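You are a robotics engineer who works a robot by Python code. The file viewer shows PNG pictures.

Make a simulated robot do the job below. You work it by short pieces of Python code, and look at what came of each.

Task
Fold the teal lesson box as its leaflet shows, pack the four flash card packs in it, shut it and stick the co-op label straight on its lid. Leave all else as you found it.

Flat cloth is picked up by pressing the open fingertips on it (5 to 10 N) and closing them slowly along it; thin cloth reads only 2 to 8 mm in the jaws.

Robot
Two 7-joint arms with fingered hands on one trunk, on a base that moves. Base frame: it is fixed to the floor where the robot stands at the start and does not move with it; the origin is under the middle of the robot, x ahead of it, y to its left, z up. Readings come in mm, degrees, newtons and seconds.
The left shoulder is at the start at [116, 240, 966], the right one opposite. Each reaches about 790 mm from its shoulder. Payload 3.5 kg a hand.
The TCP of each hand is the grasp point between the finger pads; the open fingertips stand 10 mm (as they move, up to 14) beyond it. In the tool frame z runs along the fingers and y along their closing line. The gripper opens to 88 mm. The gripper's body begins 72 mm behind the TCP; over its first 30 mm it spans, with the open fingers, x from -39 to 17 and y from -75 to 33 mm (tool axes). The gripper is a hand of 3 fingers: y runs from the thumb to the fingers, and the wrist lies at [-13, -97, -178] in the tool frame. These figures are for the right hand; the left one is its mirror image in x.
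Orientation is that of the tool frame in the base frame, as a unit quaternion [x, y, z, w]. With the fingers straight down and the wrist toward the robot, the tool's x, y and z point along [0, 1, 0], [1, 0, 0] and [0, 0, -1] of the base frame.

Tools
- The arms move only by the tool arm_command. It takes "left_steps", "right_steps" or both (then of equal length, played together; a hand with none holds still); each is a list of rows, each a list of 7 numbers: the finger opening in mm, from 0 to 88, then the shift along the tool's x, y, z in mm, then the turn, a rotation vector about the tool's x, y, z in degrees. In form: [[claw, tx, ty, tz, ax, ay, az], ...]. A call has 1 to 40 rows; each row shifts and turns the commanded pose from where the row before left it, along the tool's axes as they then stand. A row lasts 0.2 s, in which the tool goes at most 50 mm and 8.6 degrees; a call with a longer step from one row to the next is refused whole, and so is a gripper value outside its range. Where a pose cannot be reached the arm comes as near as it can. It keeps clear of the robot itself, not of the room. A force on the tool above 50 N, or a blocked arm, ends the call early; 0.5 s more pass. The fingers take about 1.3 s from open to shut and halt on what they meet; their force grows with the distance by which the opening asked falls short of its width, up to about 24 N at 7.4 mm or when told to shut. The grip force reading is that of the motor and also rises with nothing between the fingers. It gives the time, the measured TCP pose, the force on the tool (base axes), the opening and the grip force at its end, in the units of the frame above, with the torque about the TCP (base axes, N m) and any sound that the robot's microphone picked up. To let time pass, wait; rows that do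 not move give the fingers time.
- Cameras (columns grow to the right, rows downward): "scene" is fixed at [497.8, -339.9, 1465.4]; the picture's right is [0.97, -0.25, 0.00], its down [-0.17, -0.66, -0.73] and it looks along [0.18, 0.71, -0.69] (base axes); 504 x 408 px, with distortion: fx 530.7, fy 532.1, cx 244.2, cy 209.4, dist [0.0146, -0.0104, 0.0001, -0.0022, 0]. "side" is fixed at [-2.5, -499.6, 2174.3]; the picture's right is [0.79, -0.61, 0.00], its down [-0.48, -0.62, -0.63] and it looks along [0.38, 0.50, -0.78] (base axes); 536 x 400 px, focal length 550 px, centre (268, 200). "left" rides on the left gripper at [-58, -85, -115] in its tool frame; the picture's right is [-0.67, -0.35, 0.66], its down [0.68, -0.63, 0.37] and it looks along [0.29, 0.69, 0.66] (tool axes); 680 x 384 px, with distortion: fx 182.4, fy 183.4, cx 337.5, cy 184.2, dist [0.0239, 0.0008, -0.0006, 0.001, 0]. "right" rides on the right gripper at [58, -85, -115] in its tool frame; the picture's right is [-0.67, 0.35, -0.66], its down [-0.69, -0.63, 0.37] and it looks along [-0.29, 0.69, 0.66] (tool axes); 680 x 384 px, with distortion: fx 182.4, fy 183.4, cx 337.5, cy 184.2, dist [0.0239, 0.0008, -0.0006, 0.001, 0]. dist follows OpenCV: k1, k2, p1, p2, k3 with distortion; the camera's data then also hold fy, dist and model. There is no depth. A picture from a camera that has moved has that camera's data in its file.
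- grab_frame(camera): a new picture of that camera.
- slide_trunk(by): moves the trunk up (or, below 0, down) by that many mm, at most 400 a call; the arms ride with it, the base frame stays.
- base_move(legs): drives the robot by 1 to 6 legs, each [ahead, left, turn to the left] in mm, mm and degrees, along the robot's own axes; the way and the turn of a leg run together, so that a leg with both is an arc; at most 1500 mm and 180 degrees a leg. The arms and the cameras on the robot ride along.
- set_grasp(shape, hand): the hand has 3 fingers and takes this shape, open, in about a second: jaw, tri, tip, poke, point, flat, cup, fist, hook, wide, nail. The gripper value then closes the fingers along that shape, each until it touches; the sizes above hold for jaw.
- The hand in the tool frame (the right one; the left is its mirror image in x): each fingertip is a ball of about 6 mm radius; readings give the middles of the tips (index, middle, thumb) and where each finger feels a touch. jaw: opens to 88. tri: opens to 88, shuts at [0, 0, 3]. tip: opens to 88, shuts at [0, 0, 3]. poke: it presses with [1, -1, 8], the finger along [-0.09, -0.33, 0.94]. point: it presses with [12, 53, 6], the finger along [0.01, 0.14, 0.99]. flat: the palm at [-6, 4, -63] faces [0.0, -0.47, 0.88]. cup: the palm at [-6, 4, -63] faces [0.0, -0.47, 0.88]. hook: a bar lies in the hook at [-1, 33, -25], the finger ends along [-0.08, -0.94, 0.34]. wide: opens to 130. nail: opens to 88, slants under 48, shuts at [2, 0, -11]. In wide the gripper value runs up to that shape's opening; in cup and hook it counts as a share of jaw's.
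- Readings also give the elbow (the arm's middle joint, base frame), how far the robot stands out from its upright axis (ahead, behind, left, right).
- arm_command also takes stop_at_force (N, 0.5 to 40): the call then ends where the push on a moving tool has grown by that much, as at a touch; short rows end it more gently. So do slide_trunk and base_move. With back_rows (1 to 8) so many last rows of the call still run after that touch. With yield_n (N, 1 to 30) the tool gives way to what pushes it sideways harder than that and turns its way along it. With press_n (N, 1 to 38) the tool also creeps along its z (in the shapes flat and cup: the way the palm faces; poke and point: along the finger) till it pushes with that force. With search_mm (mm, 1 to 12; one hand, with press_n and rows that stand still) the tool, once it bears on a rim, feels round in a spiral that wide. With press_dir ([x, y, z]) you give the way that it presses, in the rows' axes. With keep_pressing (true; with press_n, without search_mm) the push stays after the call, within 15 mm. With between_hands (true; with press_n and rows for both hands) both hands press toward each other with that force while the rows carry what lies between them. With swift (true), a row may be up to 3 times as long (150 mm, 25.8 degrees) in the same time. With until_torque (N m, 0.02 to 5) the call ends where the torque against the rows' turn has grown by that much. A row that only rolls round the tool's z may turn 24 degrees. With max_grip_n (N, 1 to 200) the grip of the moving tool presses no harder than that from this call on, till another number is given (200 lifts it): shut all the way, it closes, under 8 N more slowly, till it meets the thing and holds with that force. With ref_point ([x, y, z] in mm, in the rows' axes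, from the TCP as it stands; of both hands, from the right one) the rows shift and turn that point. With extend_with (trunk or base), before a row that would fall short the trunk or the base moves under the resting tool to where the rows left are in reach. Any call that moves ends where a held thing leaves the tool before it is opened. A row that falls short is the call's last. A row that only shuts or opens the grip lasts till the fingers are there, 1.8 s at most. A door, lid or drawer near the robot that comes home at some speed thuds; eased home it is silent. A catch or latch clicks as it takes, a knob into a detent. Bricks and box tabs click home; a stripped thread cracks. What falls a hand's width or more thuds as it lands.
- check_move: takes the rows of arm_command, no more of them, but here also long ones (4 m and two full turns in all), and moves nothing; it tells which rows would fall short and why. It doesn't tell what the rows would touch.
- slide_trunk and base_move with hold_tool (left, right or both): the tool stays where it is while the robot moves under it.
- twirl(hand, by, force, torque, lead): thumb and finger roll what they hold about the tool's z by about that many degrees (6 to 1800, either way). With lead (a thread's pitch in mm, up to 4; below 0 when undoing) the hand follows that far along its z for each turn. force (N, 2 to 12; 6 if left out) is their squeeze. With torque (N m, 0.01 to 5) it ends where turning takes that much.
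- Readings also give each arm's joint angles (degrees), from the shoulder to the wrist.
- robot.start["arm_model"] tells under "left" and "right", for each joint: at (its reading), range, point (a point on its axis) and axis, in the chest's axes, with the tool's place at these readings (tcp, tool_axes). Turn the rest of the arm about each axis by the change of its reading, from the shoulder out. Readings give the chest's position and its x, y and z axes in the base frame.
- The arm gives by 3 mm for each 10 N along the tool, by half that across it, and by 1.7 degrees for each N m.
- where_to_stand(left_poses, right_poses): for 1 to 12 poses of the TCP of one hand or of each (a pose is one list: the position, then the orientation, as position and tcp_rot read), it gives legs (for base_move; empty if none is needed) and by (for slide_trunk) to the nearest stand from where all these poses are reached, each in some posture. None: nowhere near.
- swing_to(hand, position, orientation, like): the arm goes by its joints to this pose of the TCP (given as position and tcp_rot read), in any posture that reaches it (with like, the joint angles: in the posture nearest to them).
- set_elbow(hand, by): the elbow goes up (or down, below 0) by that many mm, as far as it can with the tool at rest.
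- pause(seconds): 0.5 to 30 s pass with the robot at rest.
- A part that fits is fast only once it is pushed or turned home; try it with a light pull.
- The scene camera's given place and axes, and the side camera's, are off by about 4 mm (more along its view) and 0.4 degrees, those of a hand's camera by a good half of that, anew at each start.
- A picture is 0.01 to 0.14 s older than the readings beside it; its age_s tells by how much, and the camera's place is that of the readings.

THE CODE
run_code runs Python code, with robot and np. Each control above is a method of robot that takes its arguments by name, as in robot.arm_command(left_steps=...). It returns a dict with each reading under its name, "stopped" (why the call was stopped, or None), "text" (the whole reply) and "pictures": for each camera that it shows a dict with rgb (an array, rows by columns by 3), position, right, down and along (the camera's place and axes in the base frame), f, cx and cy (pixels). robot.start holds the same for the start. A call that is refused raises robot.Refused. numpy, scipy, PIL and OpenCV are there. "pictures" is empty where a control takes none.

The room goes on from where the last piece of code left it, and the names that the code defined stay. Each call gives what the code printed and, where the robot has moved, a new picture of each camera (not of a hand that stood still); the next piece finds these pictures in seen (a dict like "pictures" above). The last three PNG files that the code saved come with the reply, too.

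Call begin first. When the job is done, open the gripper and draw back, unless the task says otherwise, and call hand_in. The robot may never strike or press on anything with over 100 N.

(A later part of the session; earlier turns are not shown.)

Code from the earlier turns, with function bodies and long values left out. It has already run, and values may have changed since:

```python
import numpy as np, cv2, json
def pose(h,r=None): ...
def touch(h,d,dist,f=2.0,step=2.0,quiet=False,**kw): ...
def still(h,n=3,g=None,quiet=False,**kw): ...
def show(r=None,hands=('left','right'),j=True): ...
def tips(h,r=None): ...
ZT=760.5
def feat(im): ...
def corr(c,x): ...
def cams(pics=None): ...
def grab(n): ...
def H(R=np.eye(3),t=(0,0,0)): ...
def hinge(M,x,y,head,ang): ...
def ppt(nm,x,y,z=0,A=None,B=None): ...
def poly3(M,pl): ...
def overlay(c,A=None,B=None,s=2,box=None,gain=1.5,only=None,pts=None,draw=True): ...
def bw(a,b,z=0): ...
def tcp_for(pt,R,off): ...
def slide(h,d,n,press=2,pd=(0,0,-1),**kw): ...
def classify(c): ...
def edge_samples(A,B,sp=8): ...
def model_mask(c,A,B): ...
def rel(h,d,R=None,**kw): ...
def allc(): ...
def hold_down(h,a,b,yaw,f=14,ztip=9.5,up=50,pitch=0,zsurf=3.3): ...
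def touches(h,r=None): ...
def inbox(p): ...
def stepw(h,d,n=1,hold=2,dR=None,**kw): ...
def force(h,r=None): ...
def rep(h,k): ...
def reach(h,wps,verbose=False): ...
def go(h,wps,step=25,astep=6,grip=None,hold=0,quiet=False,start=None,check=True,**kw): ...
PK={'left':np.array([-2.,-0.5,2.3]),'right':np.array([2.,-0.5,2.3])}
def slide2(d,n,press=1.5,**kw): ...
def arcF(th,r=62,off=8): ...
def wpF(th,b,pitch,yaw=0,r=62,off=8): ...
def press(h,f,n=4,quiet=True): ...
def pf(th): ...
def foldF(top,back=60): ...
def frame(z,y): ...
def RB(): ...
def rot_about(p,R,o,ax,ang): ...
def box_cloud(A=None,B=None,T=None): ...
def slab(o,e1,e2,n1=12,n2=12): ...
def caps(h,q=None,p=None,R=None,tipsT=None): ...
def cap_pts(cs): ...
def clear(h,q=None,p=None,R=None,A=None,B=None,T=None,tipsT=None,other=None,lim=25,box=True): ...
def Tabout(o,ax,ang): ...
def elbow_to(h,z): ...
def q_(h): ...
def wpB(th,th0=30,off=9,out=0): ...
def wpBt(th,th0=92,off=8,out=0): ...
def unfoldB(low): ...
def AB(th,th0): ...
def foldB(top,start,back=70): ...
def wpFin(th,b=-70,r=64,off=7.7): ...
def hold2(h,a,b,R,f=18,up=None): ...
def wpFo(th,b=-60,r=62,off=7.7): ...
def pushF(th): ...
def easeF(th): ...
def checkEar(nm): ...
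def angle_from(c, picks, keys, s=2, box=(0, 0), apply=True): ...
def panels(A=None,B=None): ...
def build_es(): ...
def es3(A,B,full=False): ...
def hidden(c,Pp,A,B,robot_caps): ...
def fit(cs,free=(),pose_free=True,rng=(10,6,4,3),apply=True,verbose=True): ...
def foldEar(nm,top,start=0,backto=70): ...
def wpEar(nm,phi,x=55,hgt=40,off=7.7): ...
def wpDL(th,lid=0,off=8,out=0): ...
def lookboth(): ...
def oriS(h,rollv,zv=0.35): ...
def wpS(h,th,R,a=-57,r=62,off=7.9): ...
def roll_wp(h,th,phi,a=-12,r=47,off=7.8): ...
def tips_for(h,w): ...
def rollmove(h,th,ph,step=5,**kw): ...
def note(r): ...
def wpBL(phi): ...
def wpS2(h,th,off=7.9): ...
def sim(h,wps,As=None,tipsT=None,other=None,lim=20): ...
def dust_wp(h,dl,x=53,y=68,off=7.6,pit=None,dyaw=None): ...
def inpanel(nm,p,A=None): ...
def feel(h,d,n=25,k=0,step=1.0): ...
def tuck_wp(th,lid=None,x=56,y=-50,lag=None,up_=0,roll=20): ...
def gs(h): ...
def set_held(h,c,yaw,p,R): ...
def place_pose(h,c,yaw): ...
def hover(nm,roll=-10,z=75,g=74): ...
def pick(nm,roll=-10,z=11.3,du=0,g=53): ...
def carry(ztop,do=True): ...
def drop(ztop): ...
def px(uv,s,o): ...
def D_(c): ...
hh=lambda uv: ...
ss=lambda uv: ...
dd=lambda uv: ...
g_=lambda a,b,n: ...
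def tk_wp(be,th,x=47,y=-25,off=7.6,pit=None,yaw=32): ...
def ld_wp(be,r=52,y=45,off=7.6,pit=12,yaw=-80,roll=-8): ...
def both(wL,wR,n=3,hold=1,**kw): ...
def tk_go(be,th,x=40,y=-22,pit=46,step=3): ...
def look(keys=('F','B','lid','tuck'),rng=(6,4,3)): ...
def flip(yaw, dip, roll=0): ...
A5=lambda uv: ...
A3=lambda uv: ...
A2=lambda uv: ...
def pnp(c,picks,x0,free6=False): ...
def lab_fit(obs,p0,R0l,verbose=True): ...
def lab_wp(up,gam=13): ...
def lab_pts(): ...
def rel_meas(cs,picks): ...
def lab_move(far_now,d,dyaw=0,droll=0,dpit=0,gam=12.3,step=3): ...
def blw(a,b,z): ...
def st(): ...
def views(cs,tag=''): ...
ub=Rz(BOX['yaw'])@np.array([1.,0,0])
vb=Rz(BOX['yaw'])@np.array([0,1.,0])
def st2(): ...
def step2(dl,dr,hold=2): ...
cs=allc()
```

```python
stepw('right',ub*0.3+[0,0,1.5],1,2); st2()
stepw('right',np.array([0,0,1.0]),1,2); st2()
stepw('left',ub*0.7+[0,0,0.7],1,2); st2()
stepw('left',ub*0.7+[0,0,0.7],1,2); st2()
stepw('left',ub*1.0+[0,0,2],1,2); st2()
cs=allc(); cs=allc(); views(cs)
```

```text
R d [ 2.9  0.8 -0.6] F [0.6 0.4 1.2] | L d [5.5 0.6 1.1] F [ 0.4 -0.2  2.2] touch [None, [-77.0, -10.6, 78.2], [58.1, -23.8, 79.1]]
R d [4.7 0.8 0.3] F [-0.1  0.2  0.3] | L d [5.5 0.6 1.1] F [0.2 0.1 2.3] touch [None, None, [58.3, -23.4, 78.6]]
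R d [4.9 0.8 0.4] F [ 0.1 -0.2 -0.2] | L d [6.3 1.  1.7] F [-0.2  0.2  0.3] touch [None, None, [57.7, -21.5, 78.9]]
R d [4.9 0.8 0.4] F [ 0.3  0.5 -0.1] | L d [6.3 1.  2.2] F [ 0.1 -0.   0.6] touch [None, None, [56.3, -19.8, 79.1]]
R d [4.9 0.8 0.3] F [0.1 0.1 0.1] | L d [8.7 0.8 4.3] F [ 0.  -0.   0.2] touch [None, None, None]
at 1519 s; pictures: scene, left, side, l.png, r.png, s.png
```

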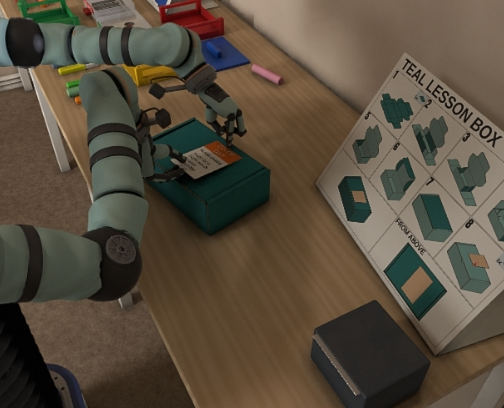

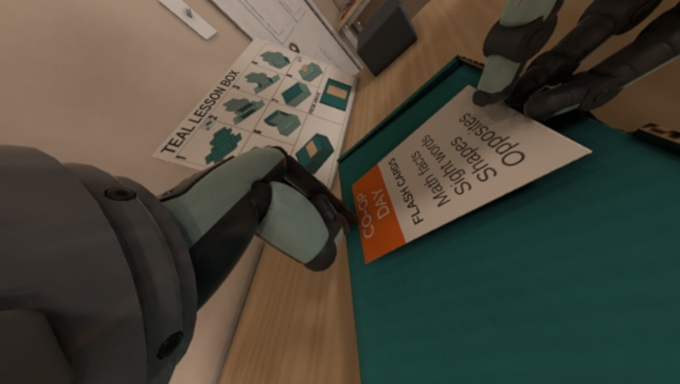

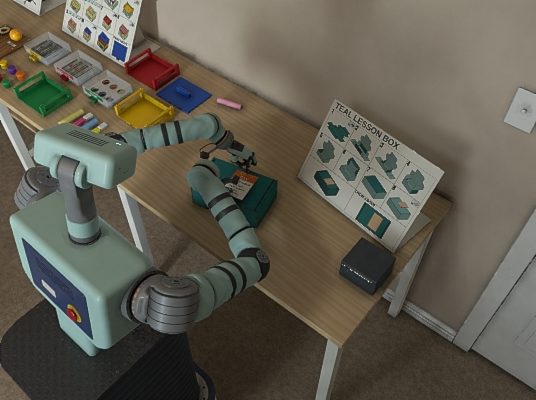

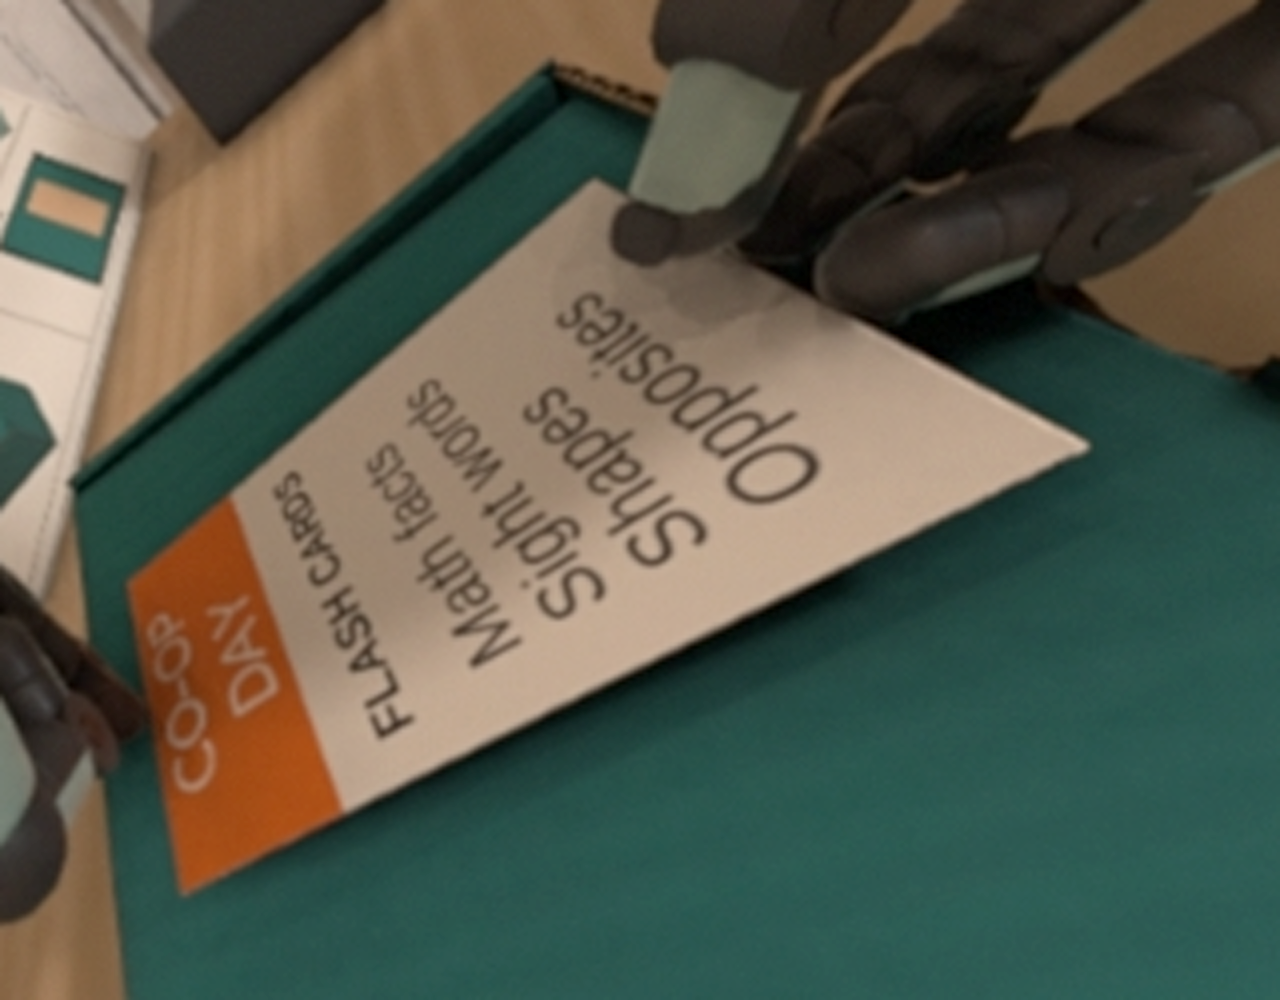

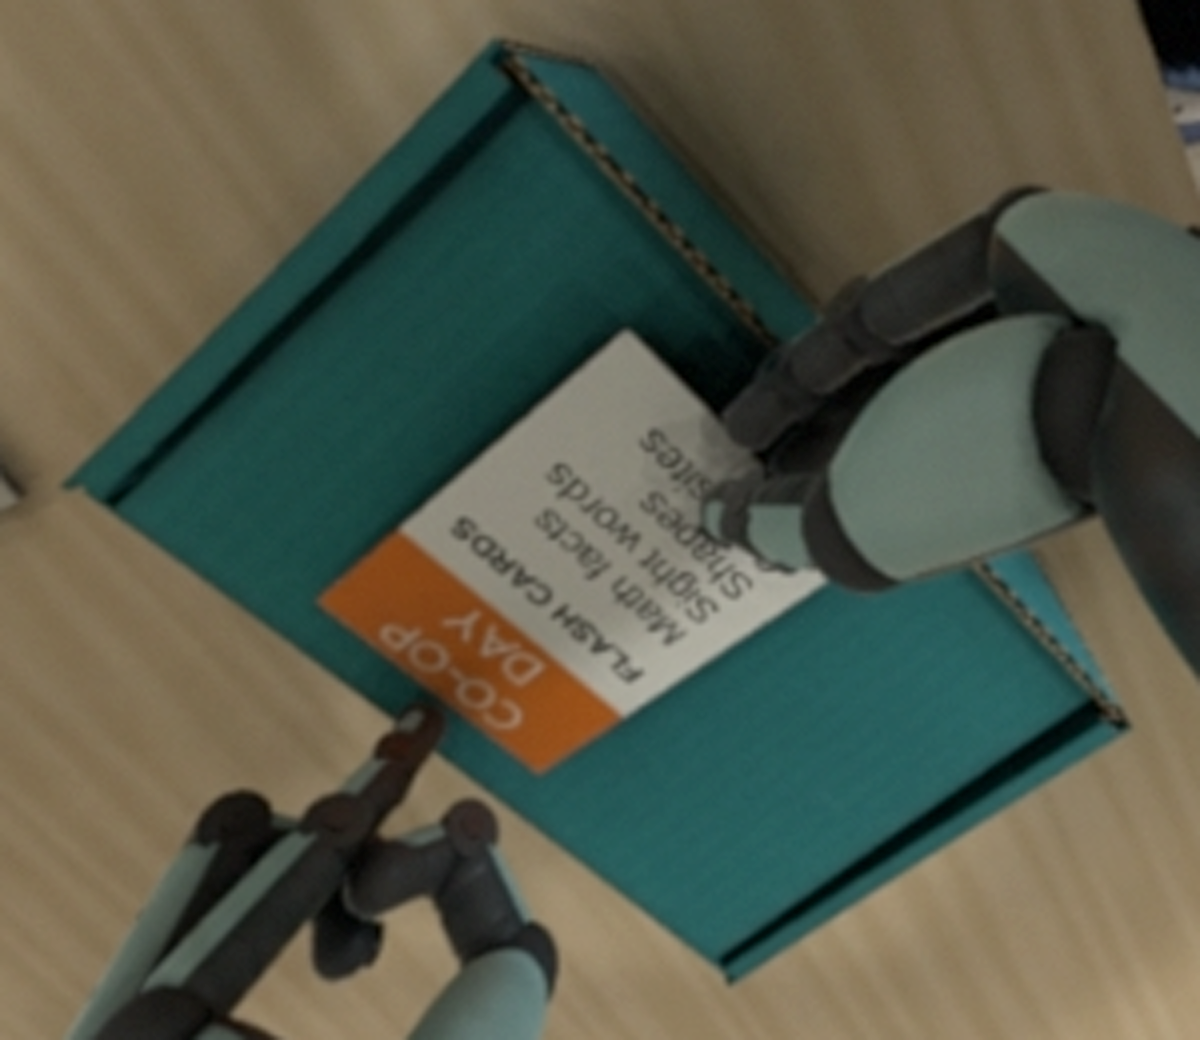

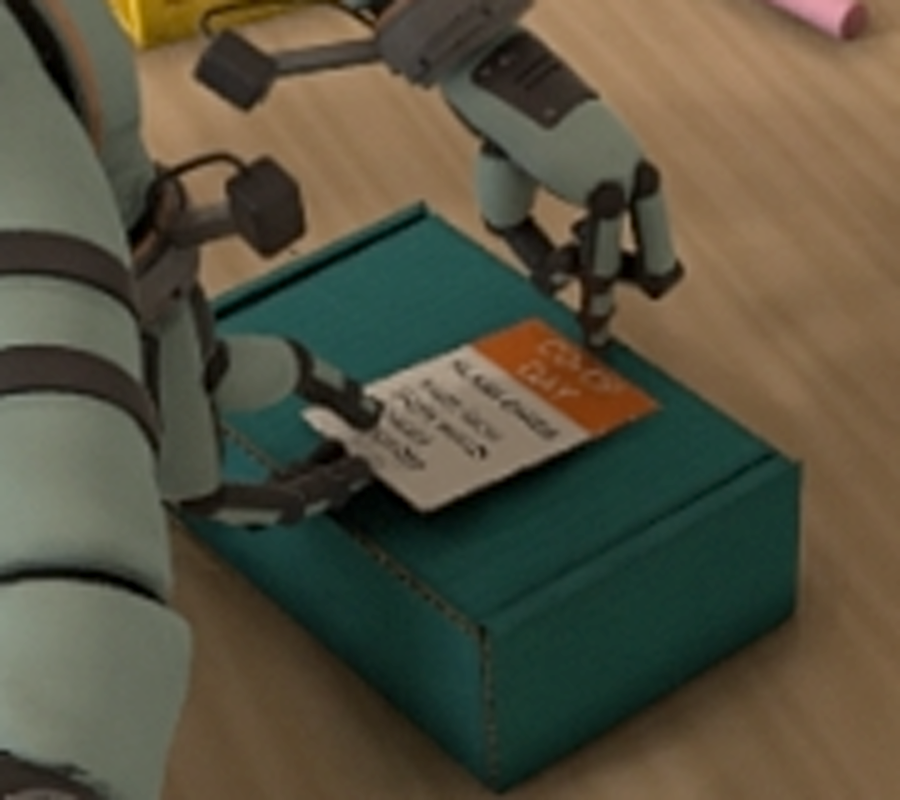

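```python
stepw('right',-ub*2.0,2,3); st2()
cs=allc(); cs=allc(); views(cs)
```

```text
R d [ 2.5  0.9 -0.4] F [0.1 0.5 0.1] | L d [8.6 0.7 4.2] F [-0.1 -0.3  0.3] touch [None, None, None]
at 1520 s; pictures: scene, side, l.png, r.png, s.png
```

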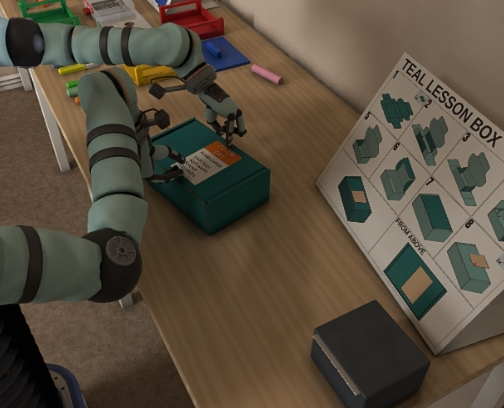

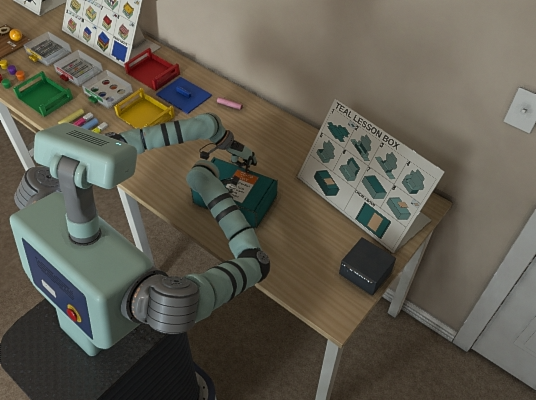

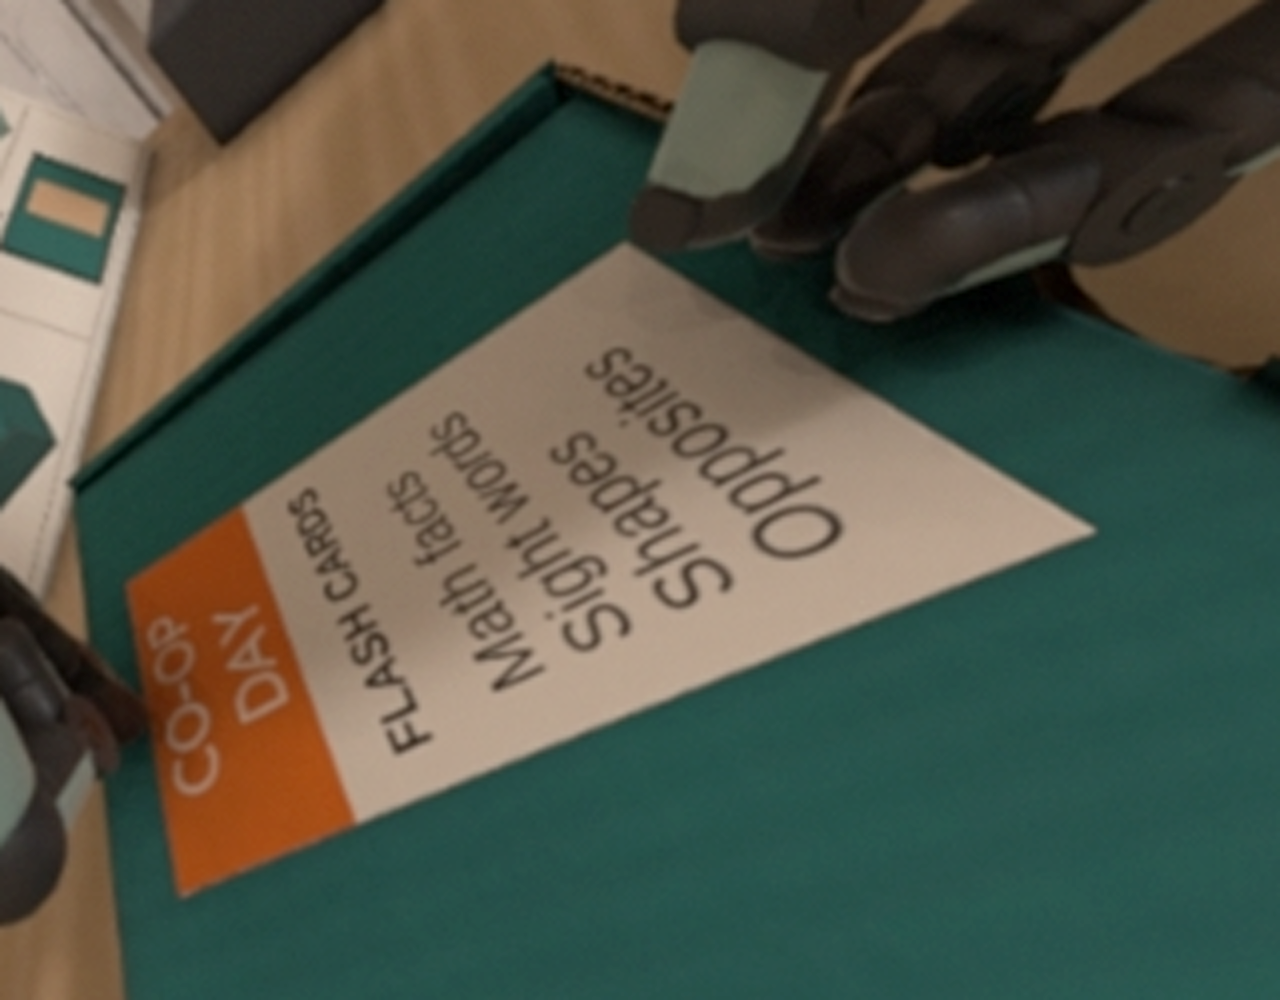

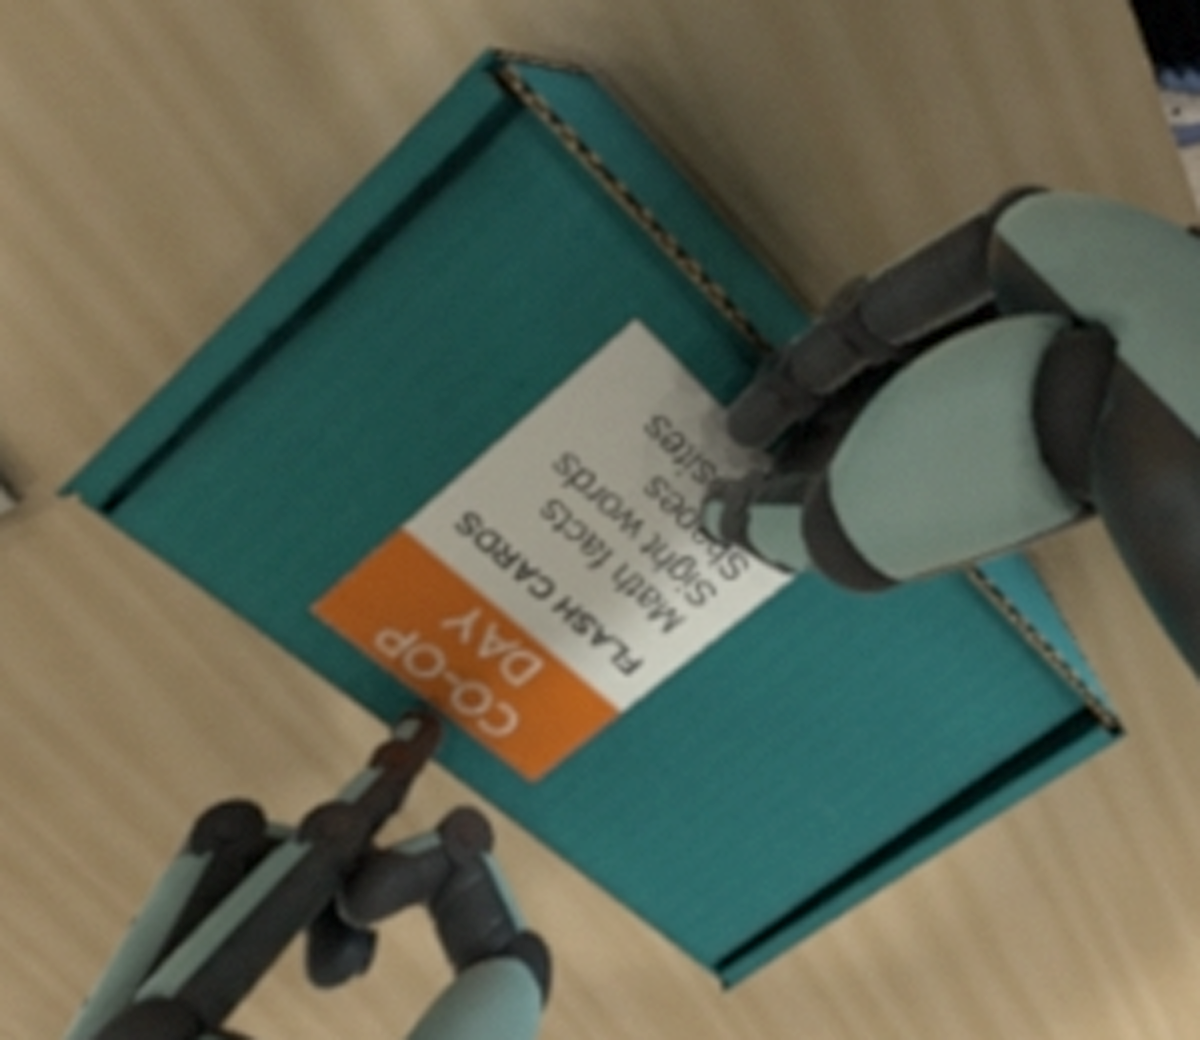

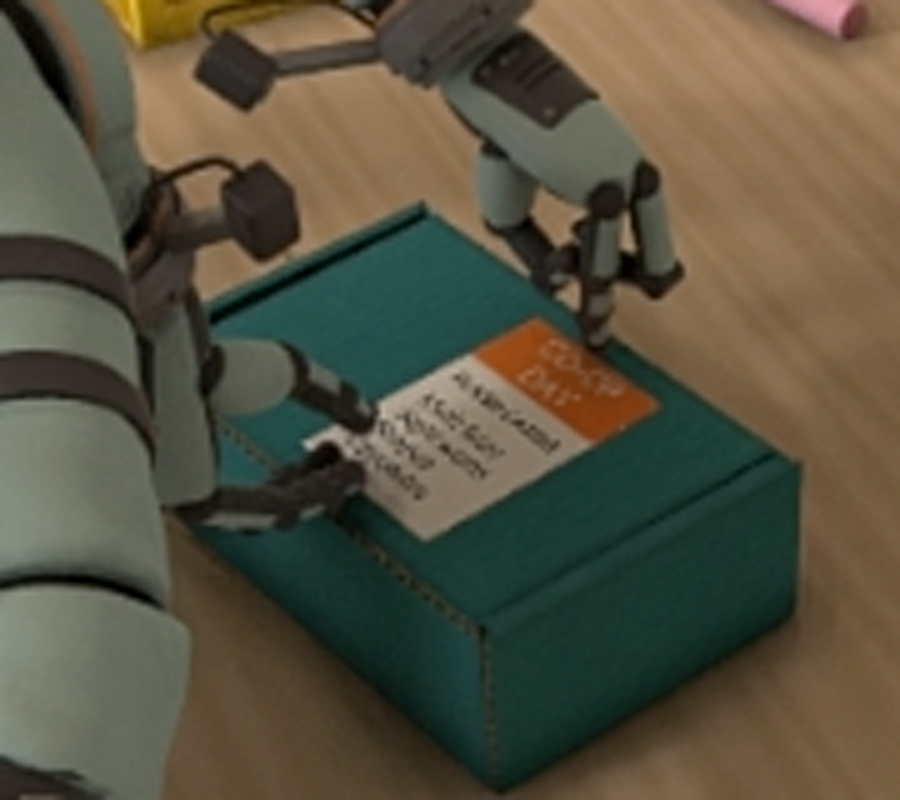

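```python
rel_meas(cs,{0:(4,(320,40),{'NL':(1099,531),'NR':(626,241),'FL':(181,897),'FR':(125,585),'oL':(356,823),'oR':(243,507)}),
 1:(4,(140,100),{'NR':(638,318),'FR':(310,608),'FL':(534,783),'oR':(404,527),'oL':(619,713)})})
rel('right',-ub*12+[0,0,10],step=5,quiet=True)
rel('right',-ub*25+[0,0,25],step=10,quiet=True)
pl,Rl_=pose('left')
print(inbox(tips('left')[0]),inbox(pl),q_('left'),PK['left'])
rel('left',[0,0,12],step=6,quiet=True)
def tipgo(a,b,z,step=15):
    p,R=pose('left')
    return go('left',[(tcp_for(bw(a,b,z),R,PK['left']),R)],step=step,quiet=True,hold=1)
print(inbox(pose('left')[0]+pose('left')[1]@PK['left']))
cs=allc(); cs=allc(); views(cs)
```

```text
fit u 704.2(0.4) v 332.7(0.6) yaw 15.0(0.2) n [40] med 0.27
  cam 0 far [ 56.9 -22.3  78. ] near [-58.  -20.8  74.4] ypr [-0.7 -1.8 -0.6] maxres 0.4
fit u 703.7(0.2) v 326.1(0.2) yaw 14.5(0.1) n [105] med 0.31
  cam 1 far [ 57.1 -16.7  78.8] near [-57.8 -16.   76.3] ypr [-0.4 -1.2  0.6] maxres 0.5
[ 59.5 -15.9  87.9] [ 61.9 -15.8  90. ] [ 69.   33.6 -46.7  61.8 103.5 -60.  -20.4] [-2.  -0.5  2.3]
[ 59.8 -15.7  99.8]
at 1523 s; pictures: scene, right, left, side, l.png, r.png, s.png
```

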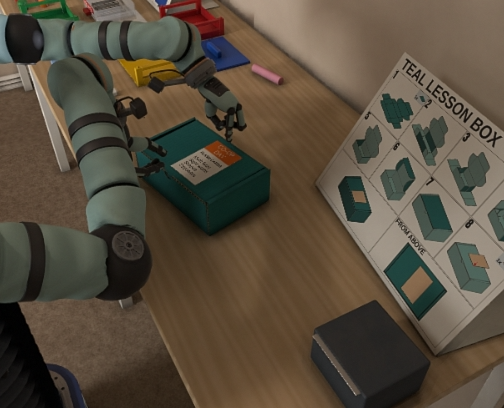

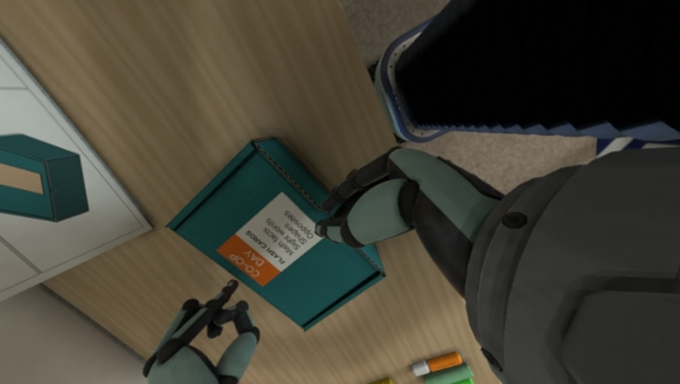

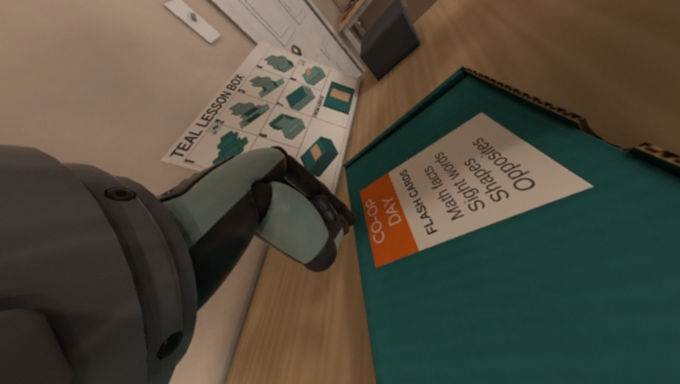

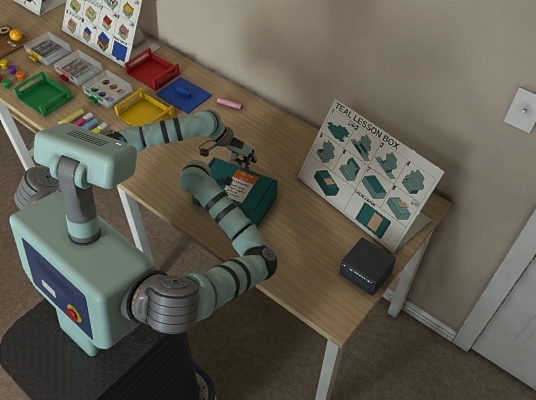

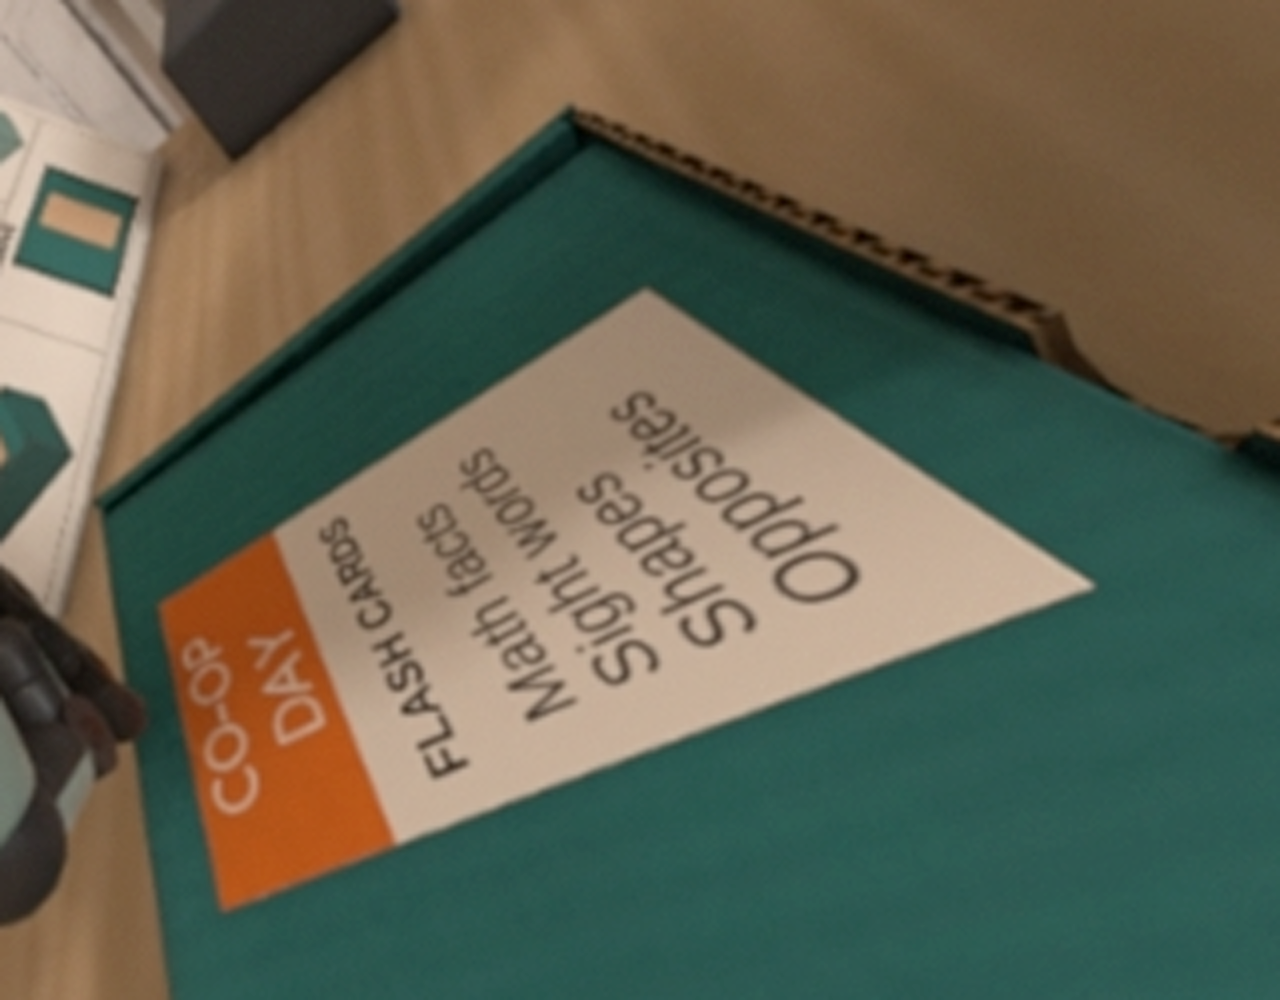

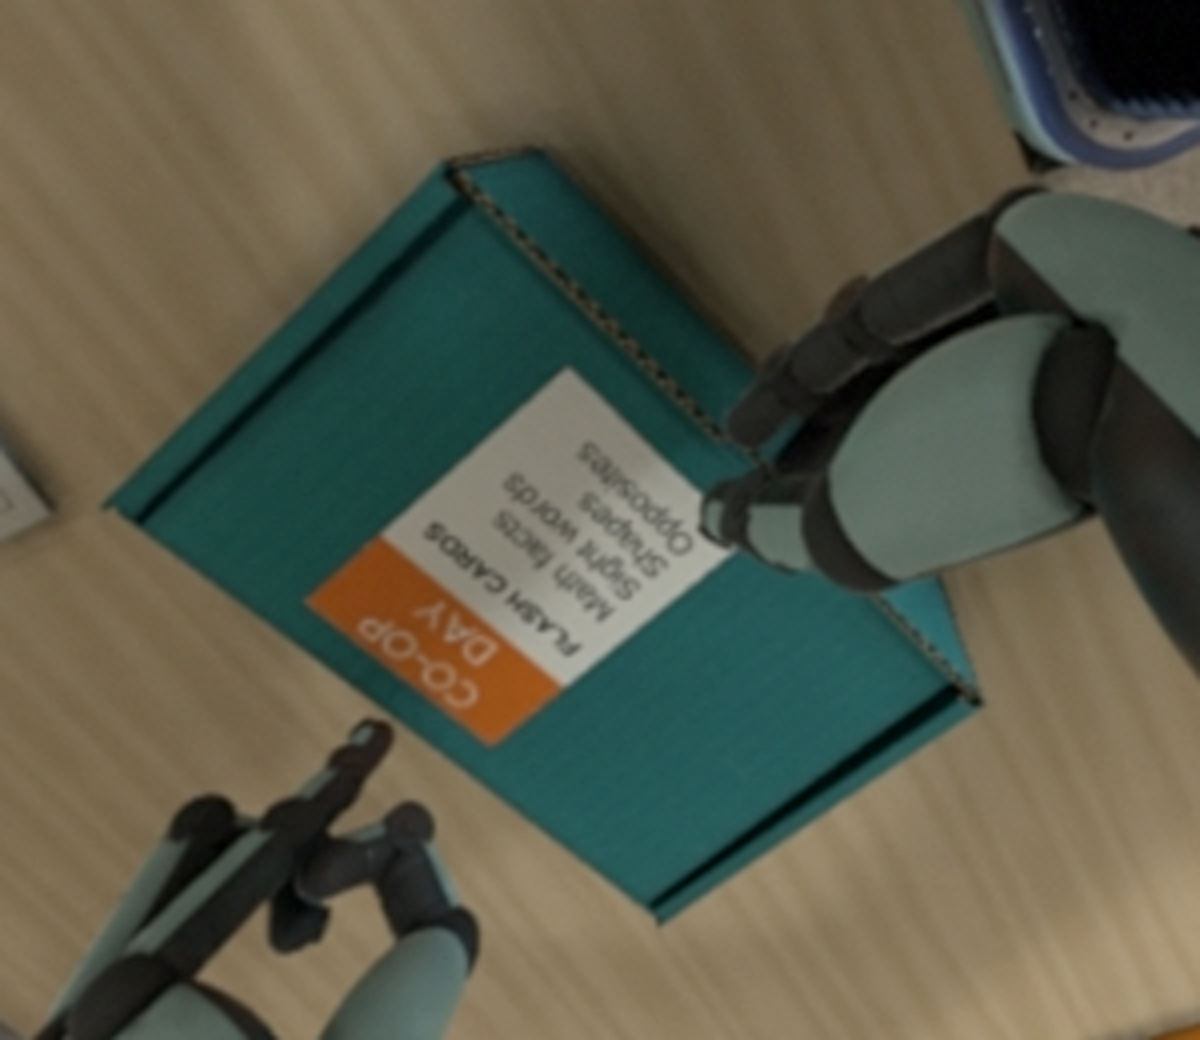

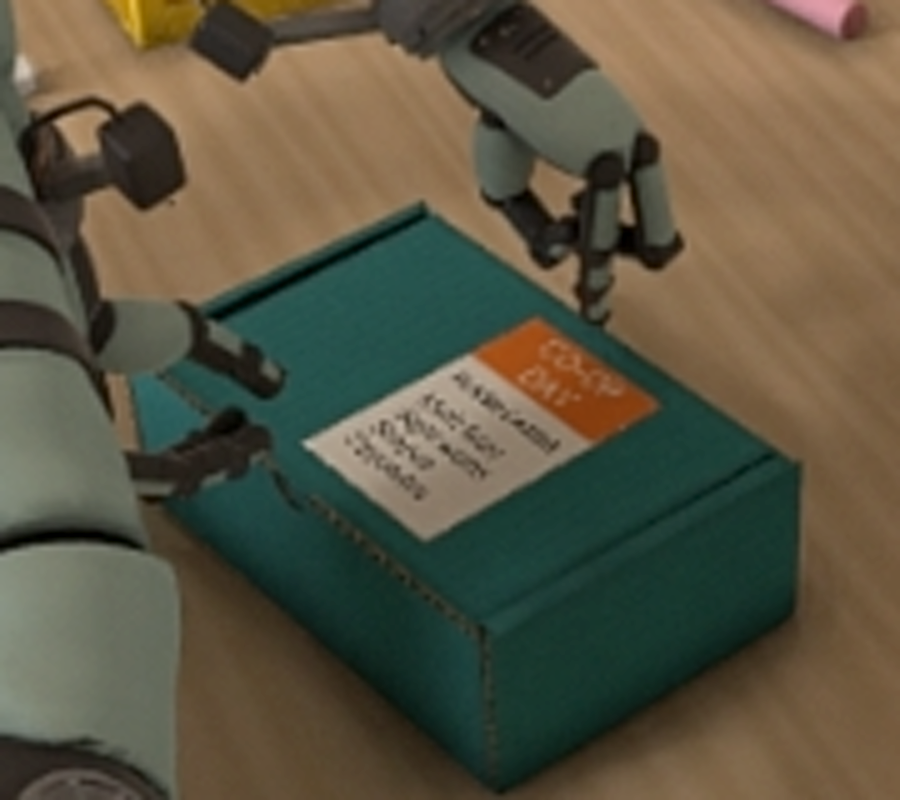

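```python
p,R=pose('right'); print(p-[0,0,ZT],q_('right'))
go('right',[(p+np.array([10,-70,30.]),R),(p+np.array([30,-170,50.]),R)],step=20,quiet=True)
print(pose('right')[0]-[0,0,ZT],q_('right'))
def dab(a,b,f=6,n=7):
    tipgo(a,b+2,93)
    r=touch('left',[0,0,-1],16,f=1.5,step=1.5,quiet=True)
    z0=inbox(pose('left')[0])[2]
    p,R=pose('left')
    r=still('left',n,press_n=f,press_dir=[float(x) for x in R.T@np.array([0,0,-1.])],quiet=True)
    t=touches('left')
    print((a,b),'tcp z',round(z0,1),'->',inbox(pose('left')[0])[2].round(1),'F',force('left').round(1),'touch',[None if x is None else inbox(x).round(1).tolist() for x in t], [l for l in r['text'].split('\n') if 'ound' in l or 'heard' in l][:2])
    return r
r=dab(0,-19.5,f=6)
print(r['text'])
cs=allc(); cs=allc(); views(cs)
```

```text
[611.1 287.5 137.1] [  68.2   18.1  -52.5  104.    91.  -134.4  -67.7]
[641.7 117.6 186.1] [  59.5   42.8  -34.8  117.   104.  -135.3  -82.2]
(0, -19.5) tcp z 84.9 -> 85.0 F [-0.4 -0.3  5.9] touch [[-4.1, -20.3, 75.8], None, None] []
time_s: 1532.2
left_position: [626.3, 454.1, 845.5]
left_tcp_rot: [0.936, 0.341, 0.033, 0.081]
left_force: [-1.3, -0.4, 6.1]
left_mean force: [-0.35, -0.35, 5.86]
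left_moment: [-0.04, -0.01, -0.03]
left_gripper_width: 0.0
left_grasp_force: 0.1
left_shape: poke
left_fingertips: [[-2.6, -1.4, 1.7], [8.2, -3.2, -39.9], [-4.6, -2.9, -34.8]]
left_touch: [[-4.8, 1.3, 9.5], -, -]
left_joint angles: [63.2, 39.6, -49.7, 81.6, 93.6, -56.1, -5.6]
left_elbow: [303.7, 699.0, 999.4]
right_position: [602.8, 248.1, 946.8]
right_tcp_rot: [0.753, -0.444, 0.272, -0.402]
right_force: [-0.5, -0.9, -0.2]
right_mean force: [0.05, 0.1, 0.28]
right_moment: [-0.01, 0.03, 0.02]
right_gripper_width: 5.3
right_grasp_force: 0.0
right_shape: jaw
right_fingertips: [[4.8, 8.9, 3.6], [-9.9, 8.7, 3.4], [0.3, -9.2, 3.7]]
right_joint angles: [59.5, 42.7, -34.7, 116.7, 103.9, -135.3, -82.4]
right_elbow: [440.0, -30.2, 1001.0]
left joints allow a turn about the tool's z of: [70.0, -150.0]
trunk travel left (down, up): [-202.0, 253.0]
robot x, y, heading: [56.4, 279.4, 11.7]
stands out: [624.0, 257.0, 437.0, 456.0]
chest position: [78.8, 285.4, 1123.4]
chest axes: [[0.9646, 0.2007, -0.1711], [-0.2036, 0.979, 0.0001], [0.1676, 0.0348, 0.9852]]
at 1532 s; pictures: scene, right, left, side, l.png, r.png, s.png
```

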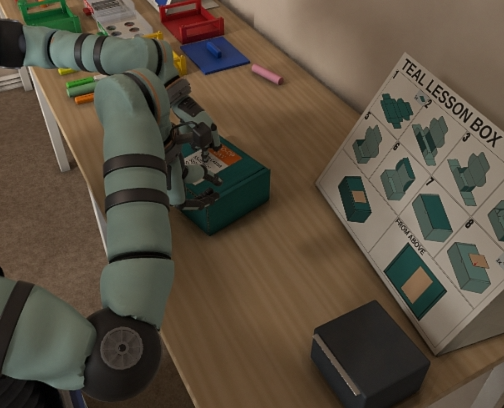

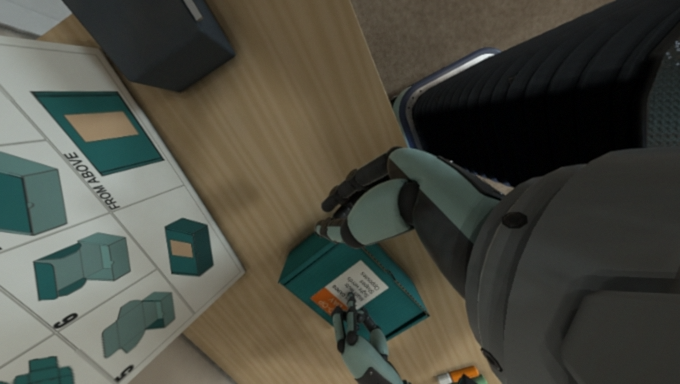

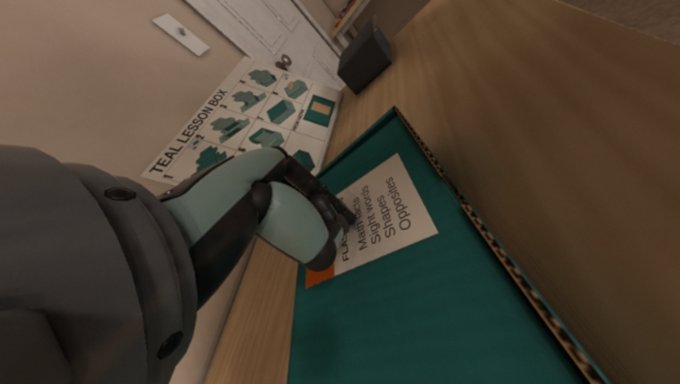

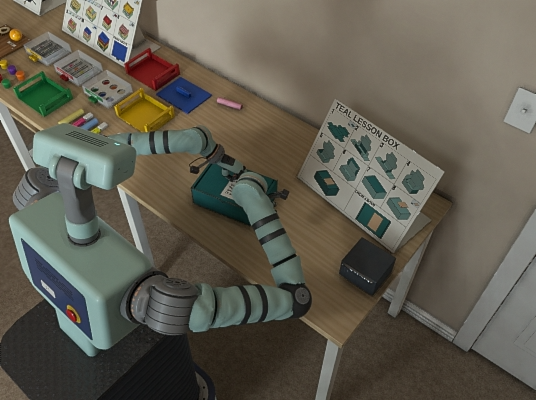

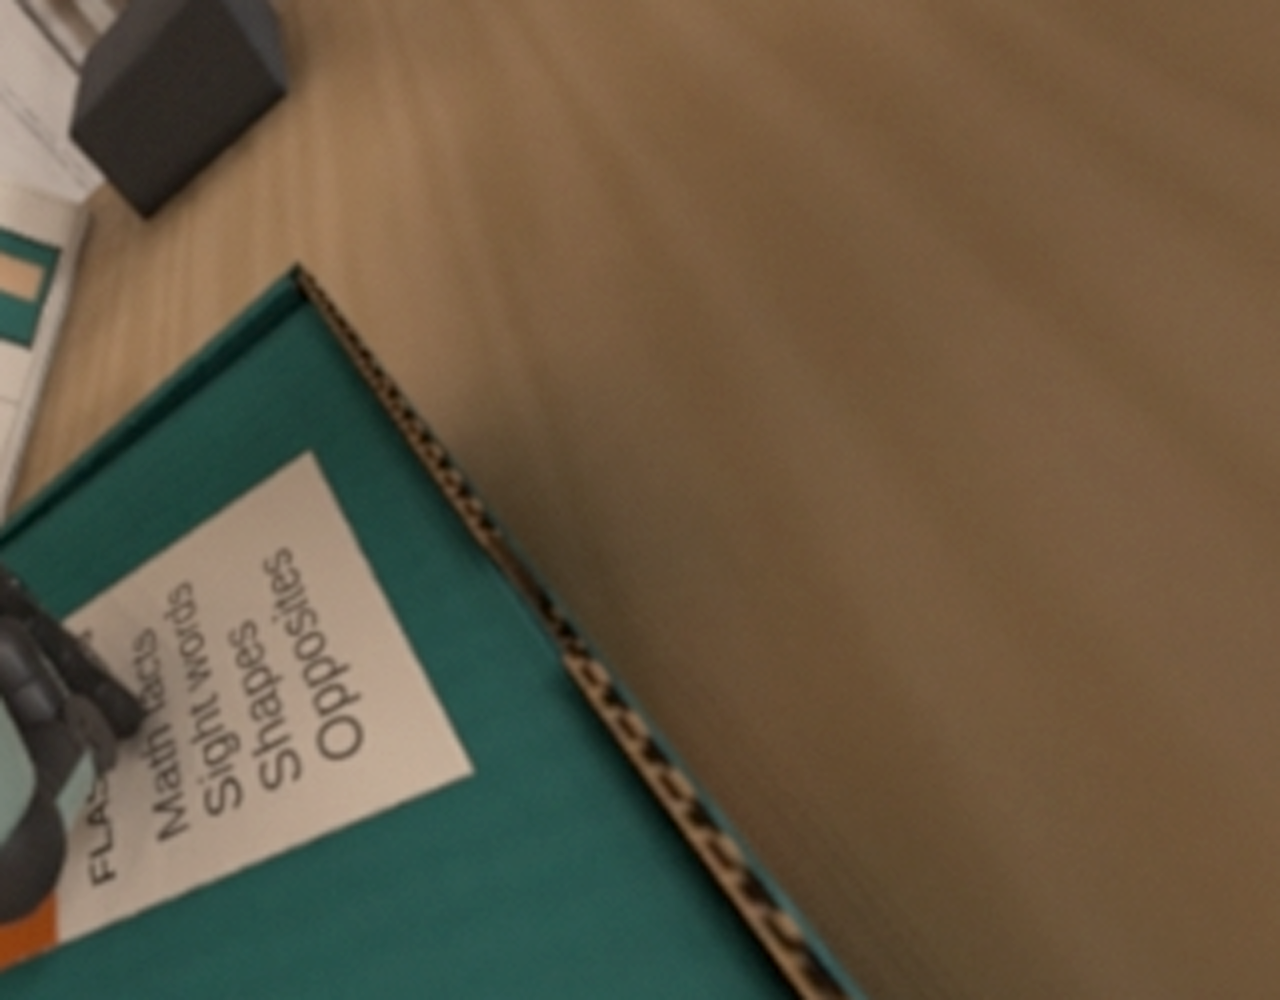

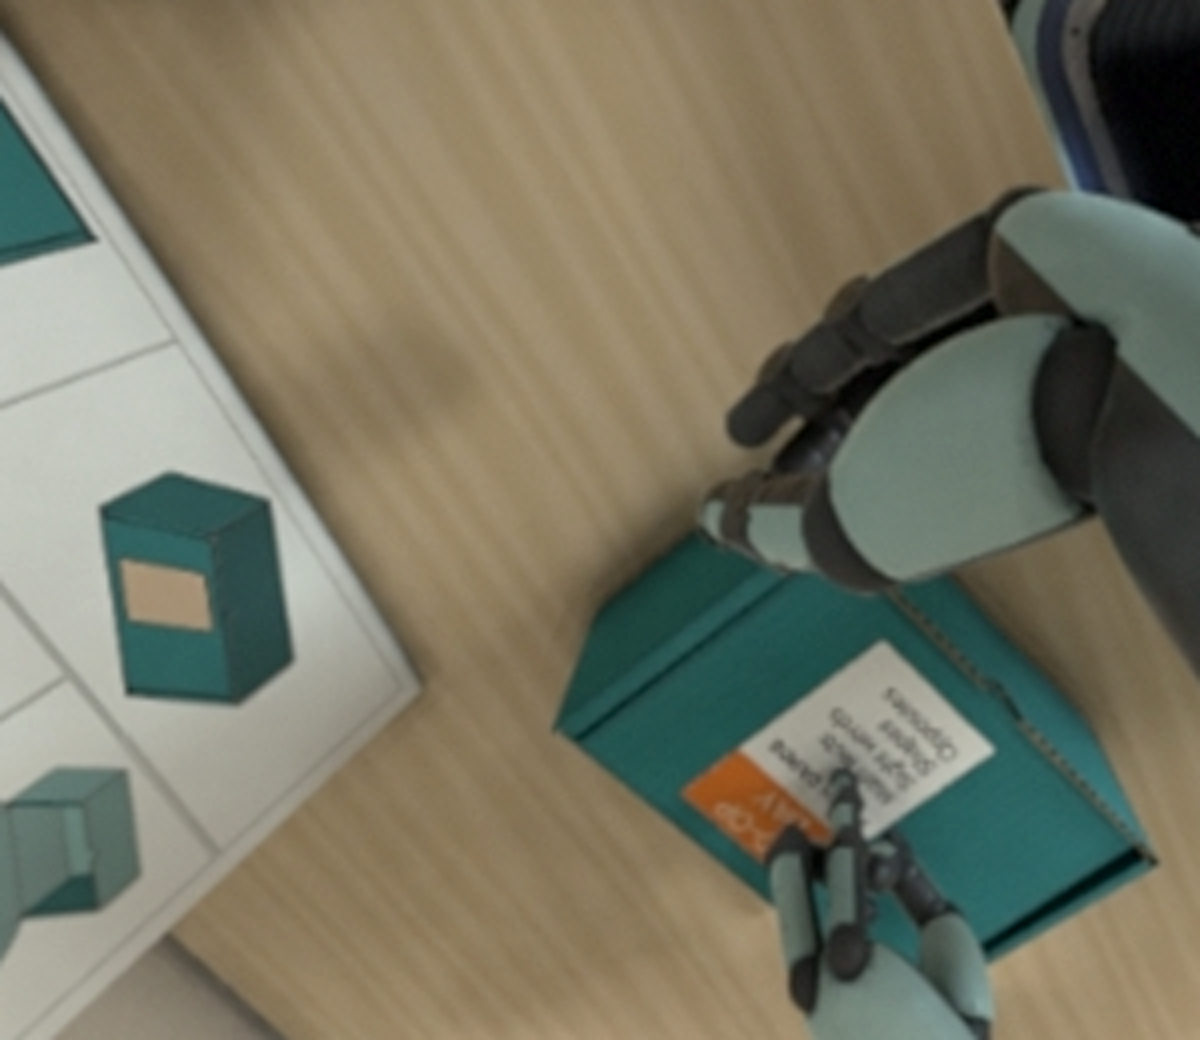

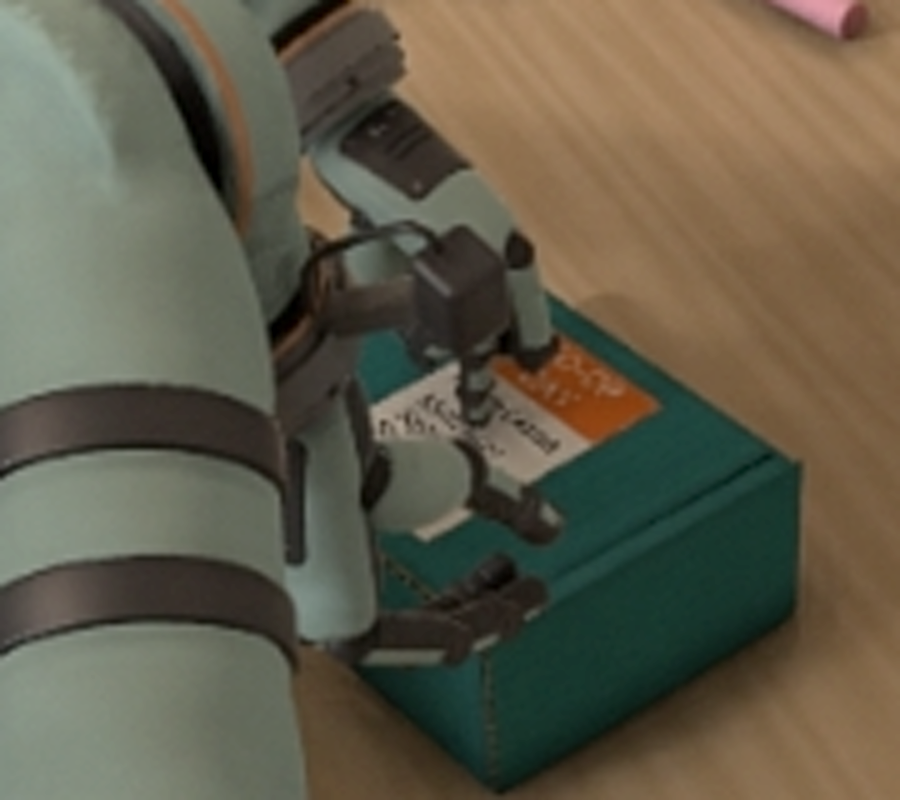

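```python
def up(): rel('left',[0,0,10],step=5,quiet=True)
up()
for a,b in [(48,-19.5),(48,9),(48,-48),(16,-48),(16,9),(-16,9),(-16,-48),(-47,-48),(-47,-19.5),(-47,9)]:
    dab(a,b,f=6,n=6); up()
cs=allc(); cs=allc(); views(cs)
```

```text
(48, -19.5) tcp z 87.7 -> 87.3 F [ 0.1 -0.4  5.2] touch [[47.2, -23.7, 79.5], None, None] []
(48, 9) tcp z 87.7 -> 87.3 F [-0.5 -0.4  5.6] touch [[46.6, 7.8, 78.5], None, None] []
(48, -48) tcp z 88.2 -> 87.9 F [ 0.1 -0.3  5.4] touch [[47.5, -50.2, 79.4], None, None] []
(16, -48) tcp z 86.6 -> 85.8 F [-0.1 -0.4  4.9] touch [[16.1, -51.3, 77.1], None, None] []
(16, 9) tcp z 86.9 -> 86.6 F [ 0.1 -0.2  5.3] touch [[15.8, 7.0, 78.3], None, None] []
(-16, 9) tcp z 85.4 -> 85.7 F [ 0.1 -0.5  5.6] touch [[-15.3, 6.3, 78.2], None, None] []
(-16, -48) tcp z 85.2 -> 85.1 F [0.8 0.6 5.7] touch [[-16.8, -50.2, 76.7], None, None] []
(-47, -48) tcp z 84.8 -> 84.5 F [ 0.3 -0.1  5. ] touch [[-47.3, -50.9, 76.1], None, None] []
(-47, -19.5) tcp z 84.5 -> 84.0 F [0.1 0.2 5.3] touch [[-47.6, -22.6, 75.8], None, None] []
(-47, 9) tcp z 85.0 -> 84.7 F [-0.3 -0.8  4.9] touch [[-48.9, 5.8, 76.2], None, None] []
at 1591 s; pictures: scene, left, side, l.png, r.png, s.png
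```

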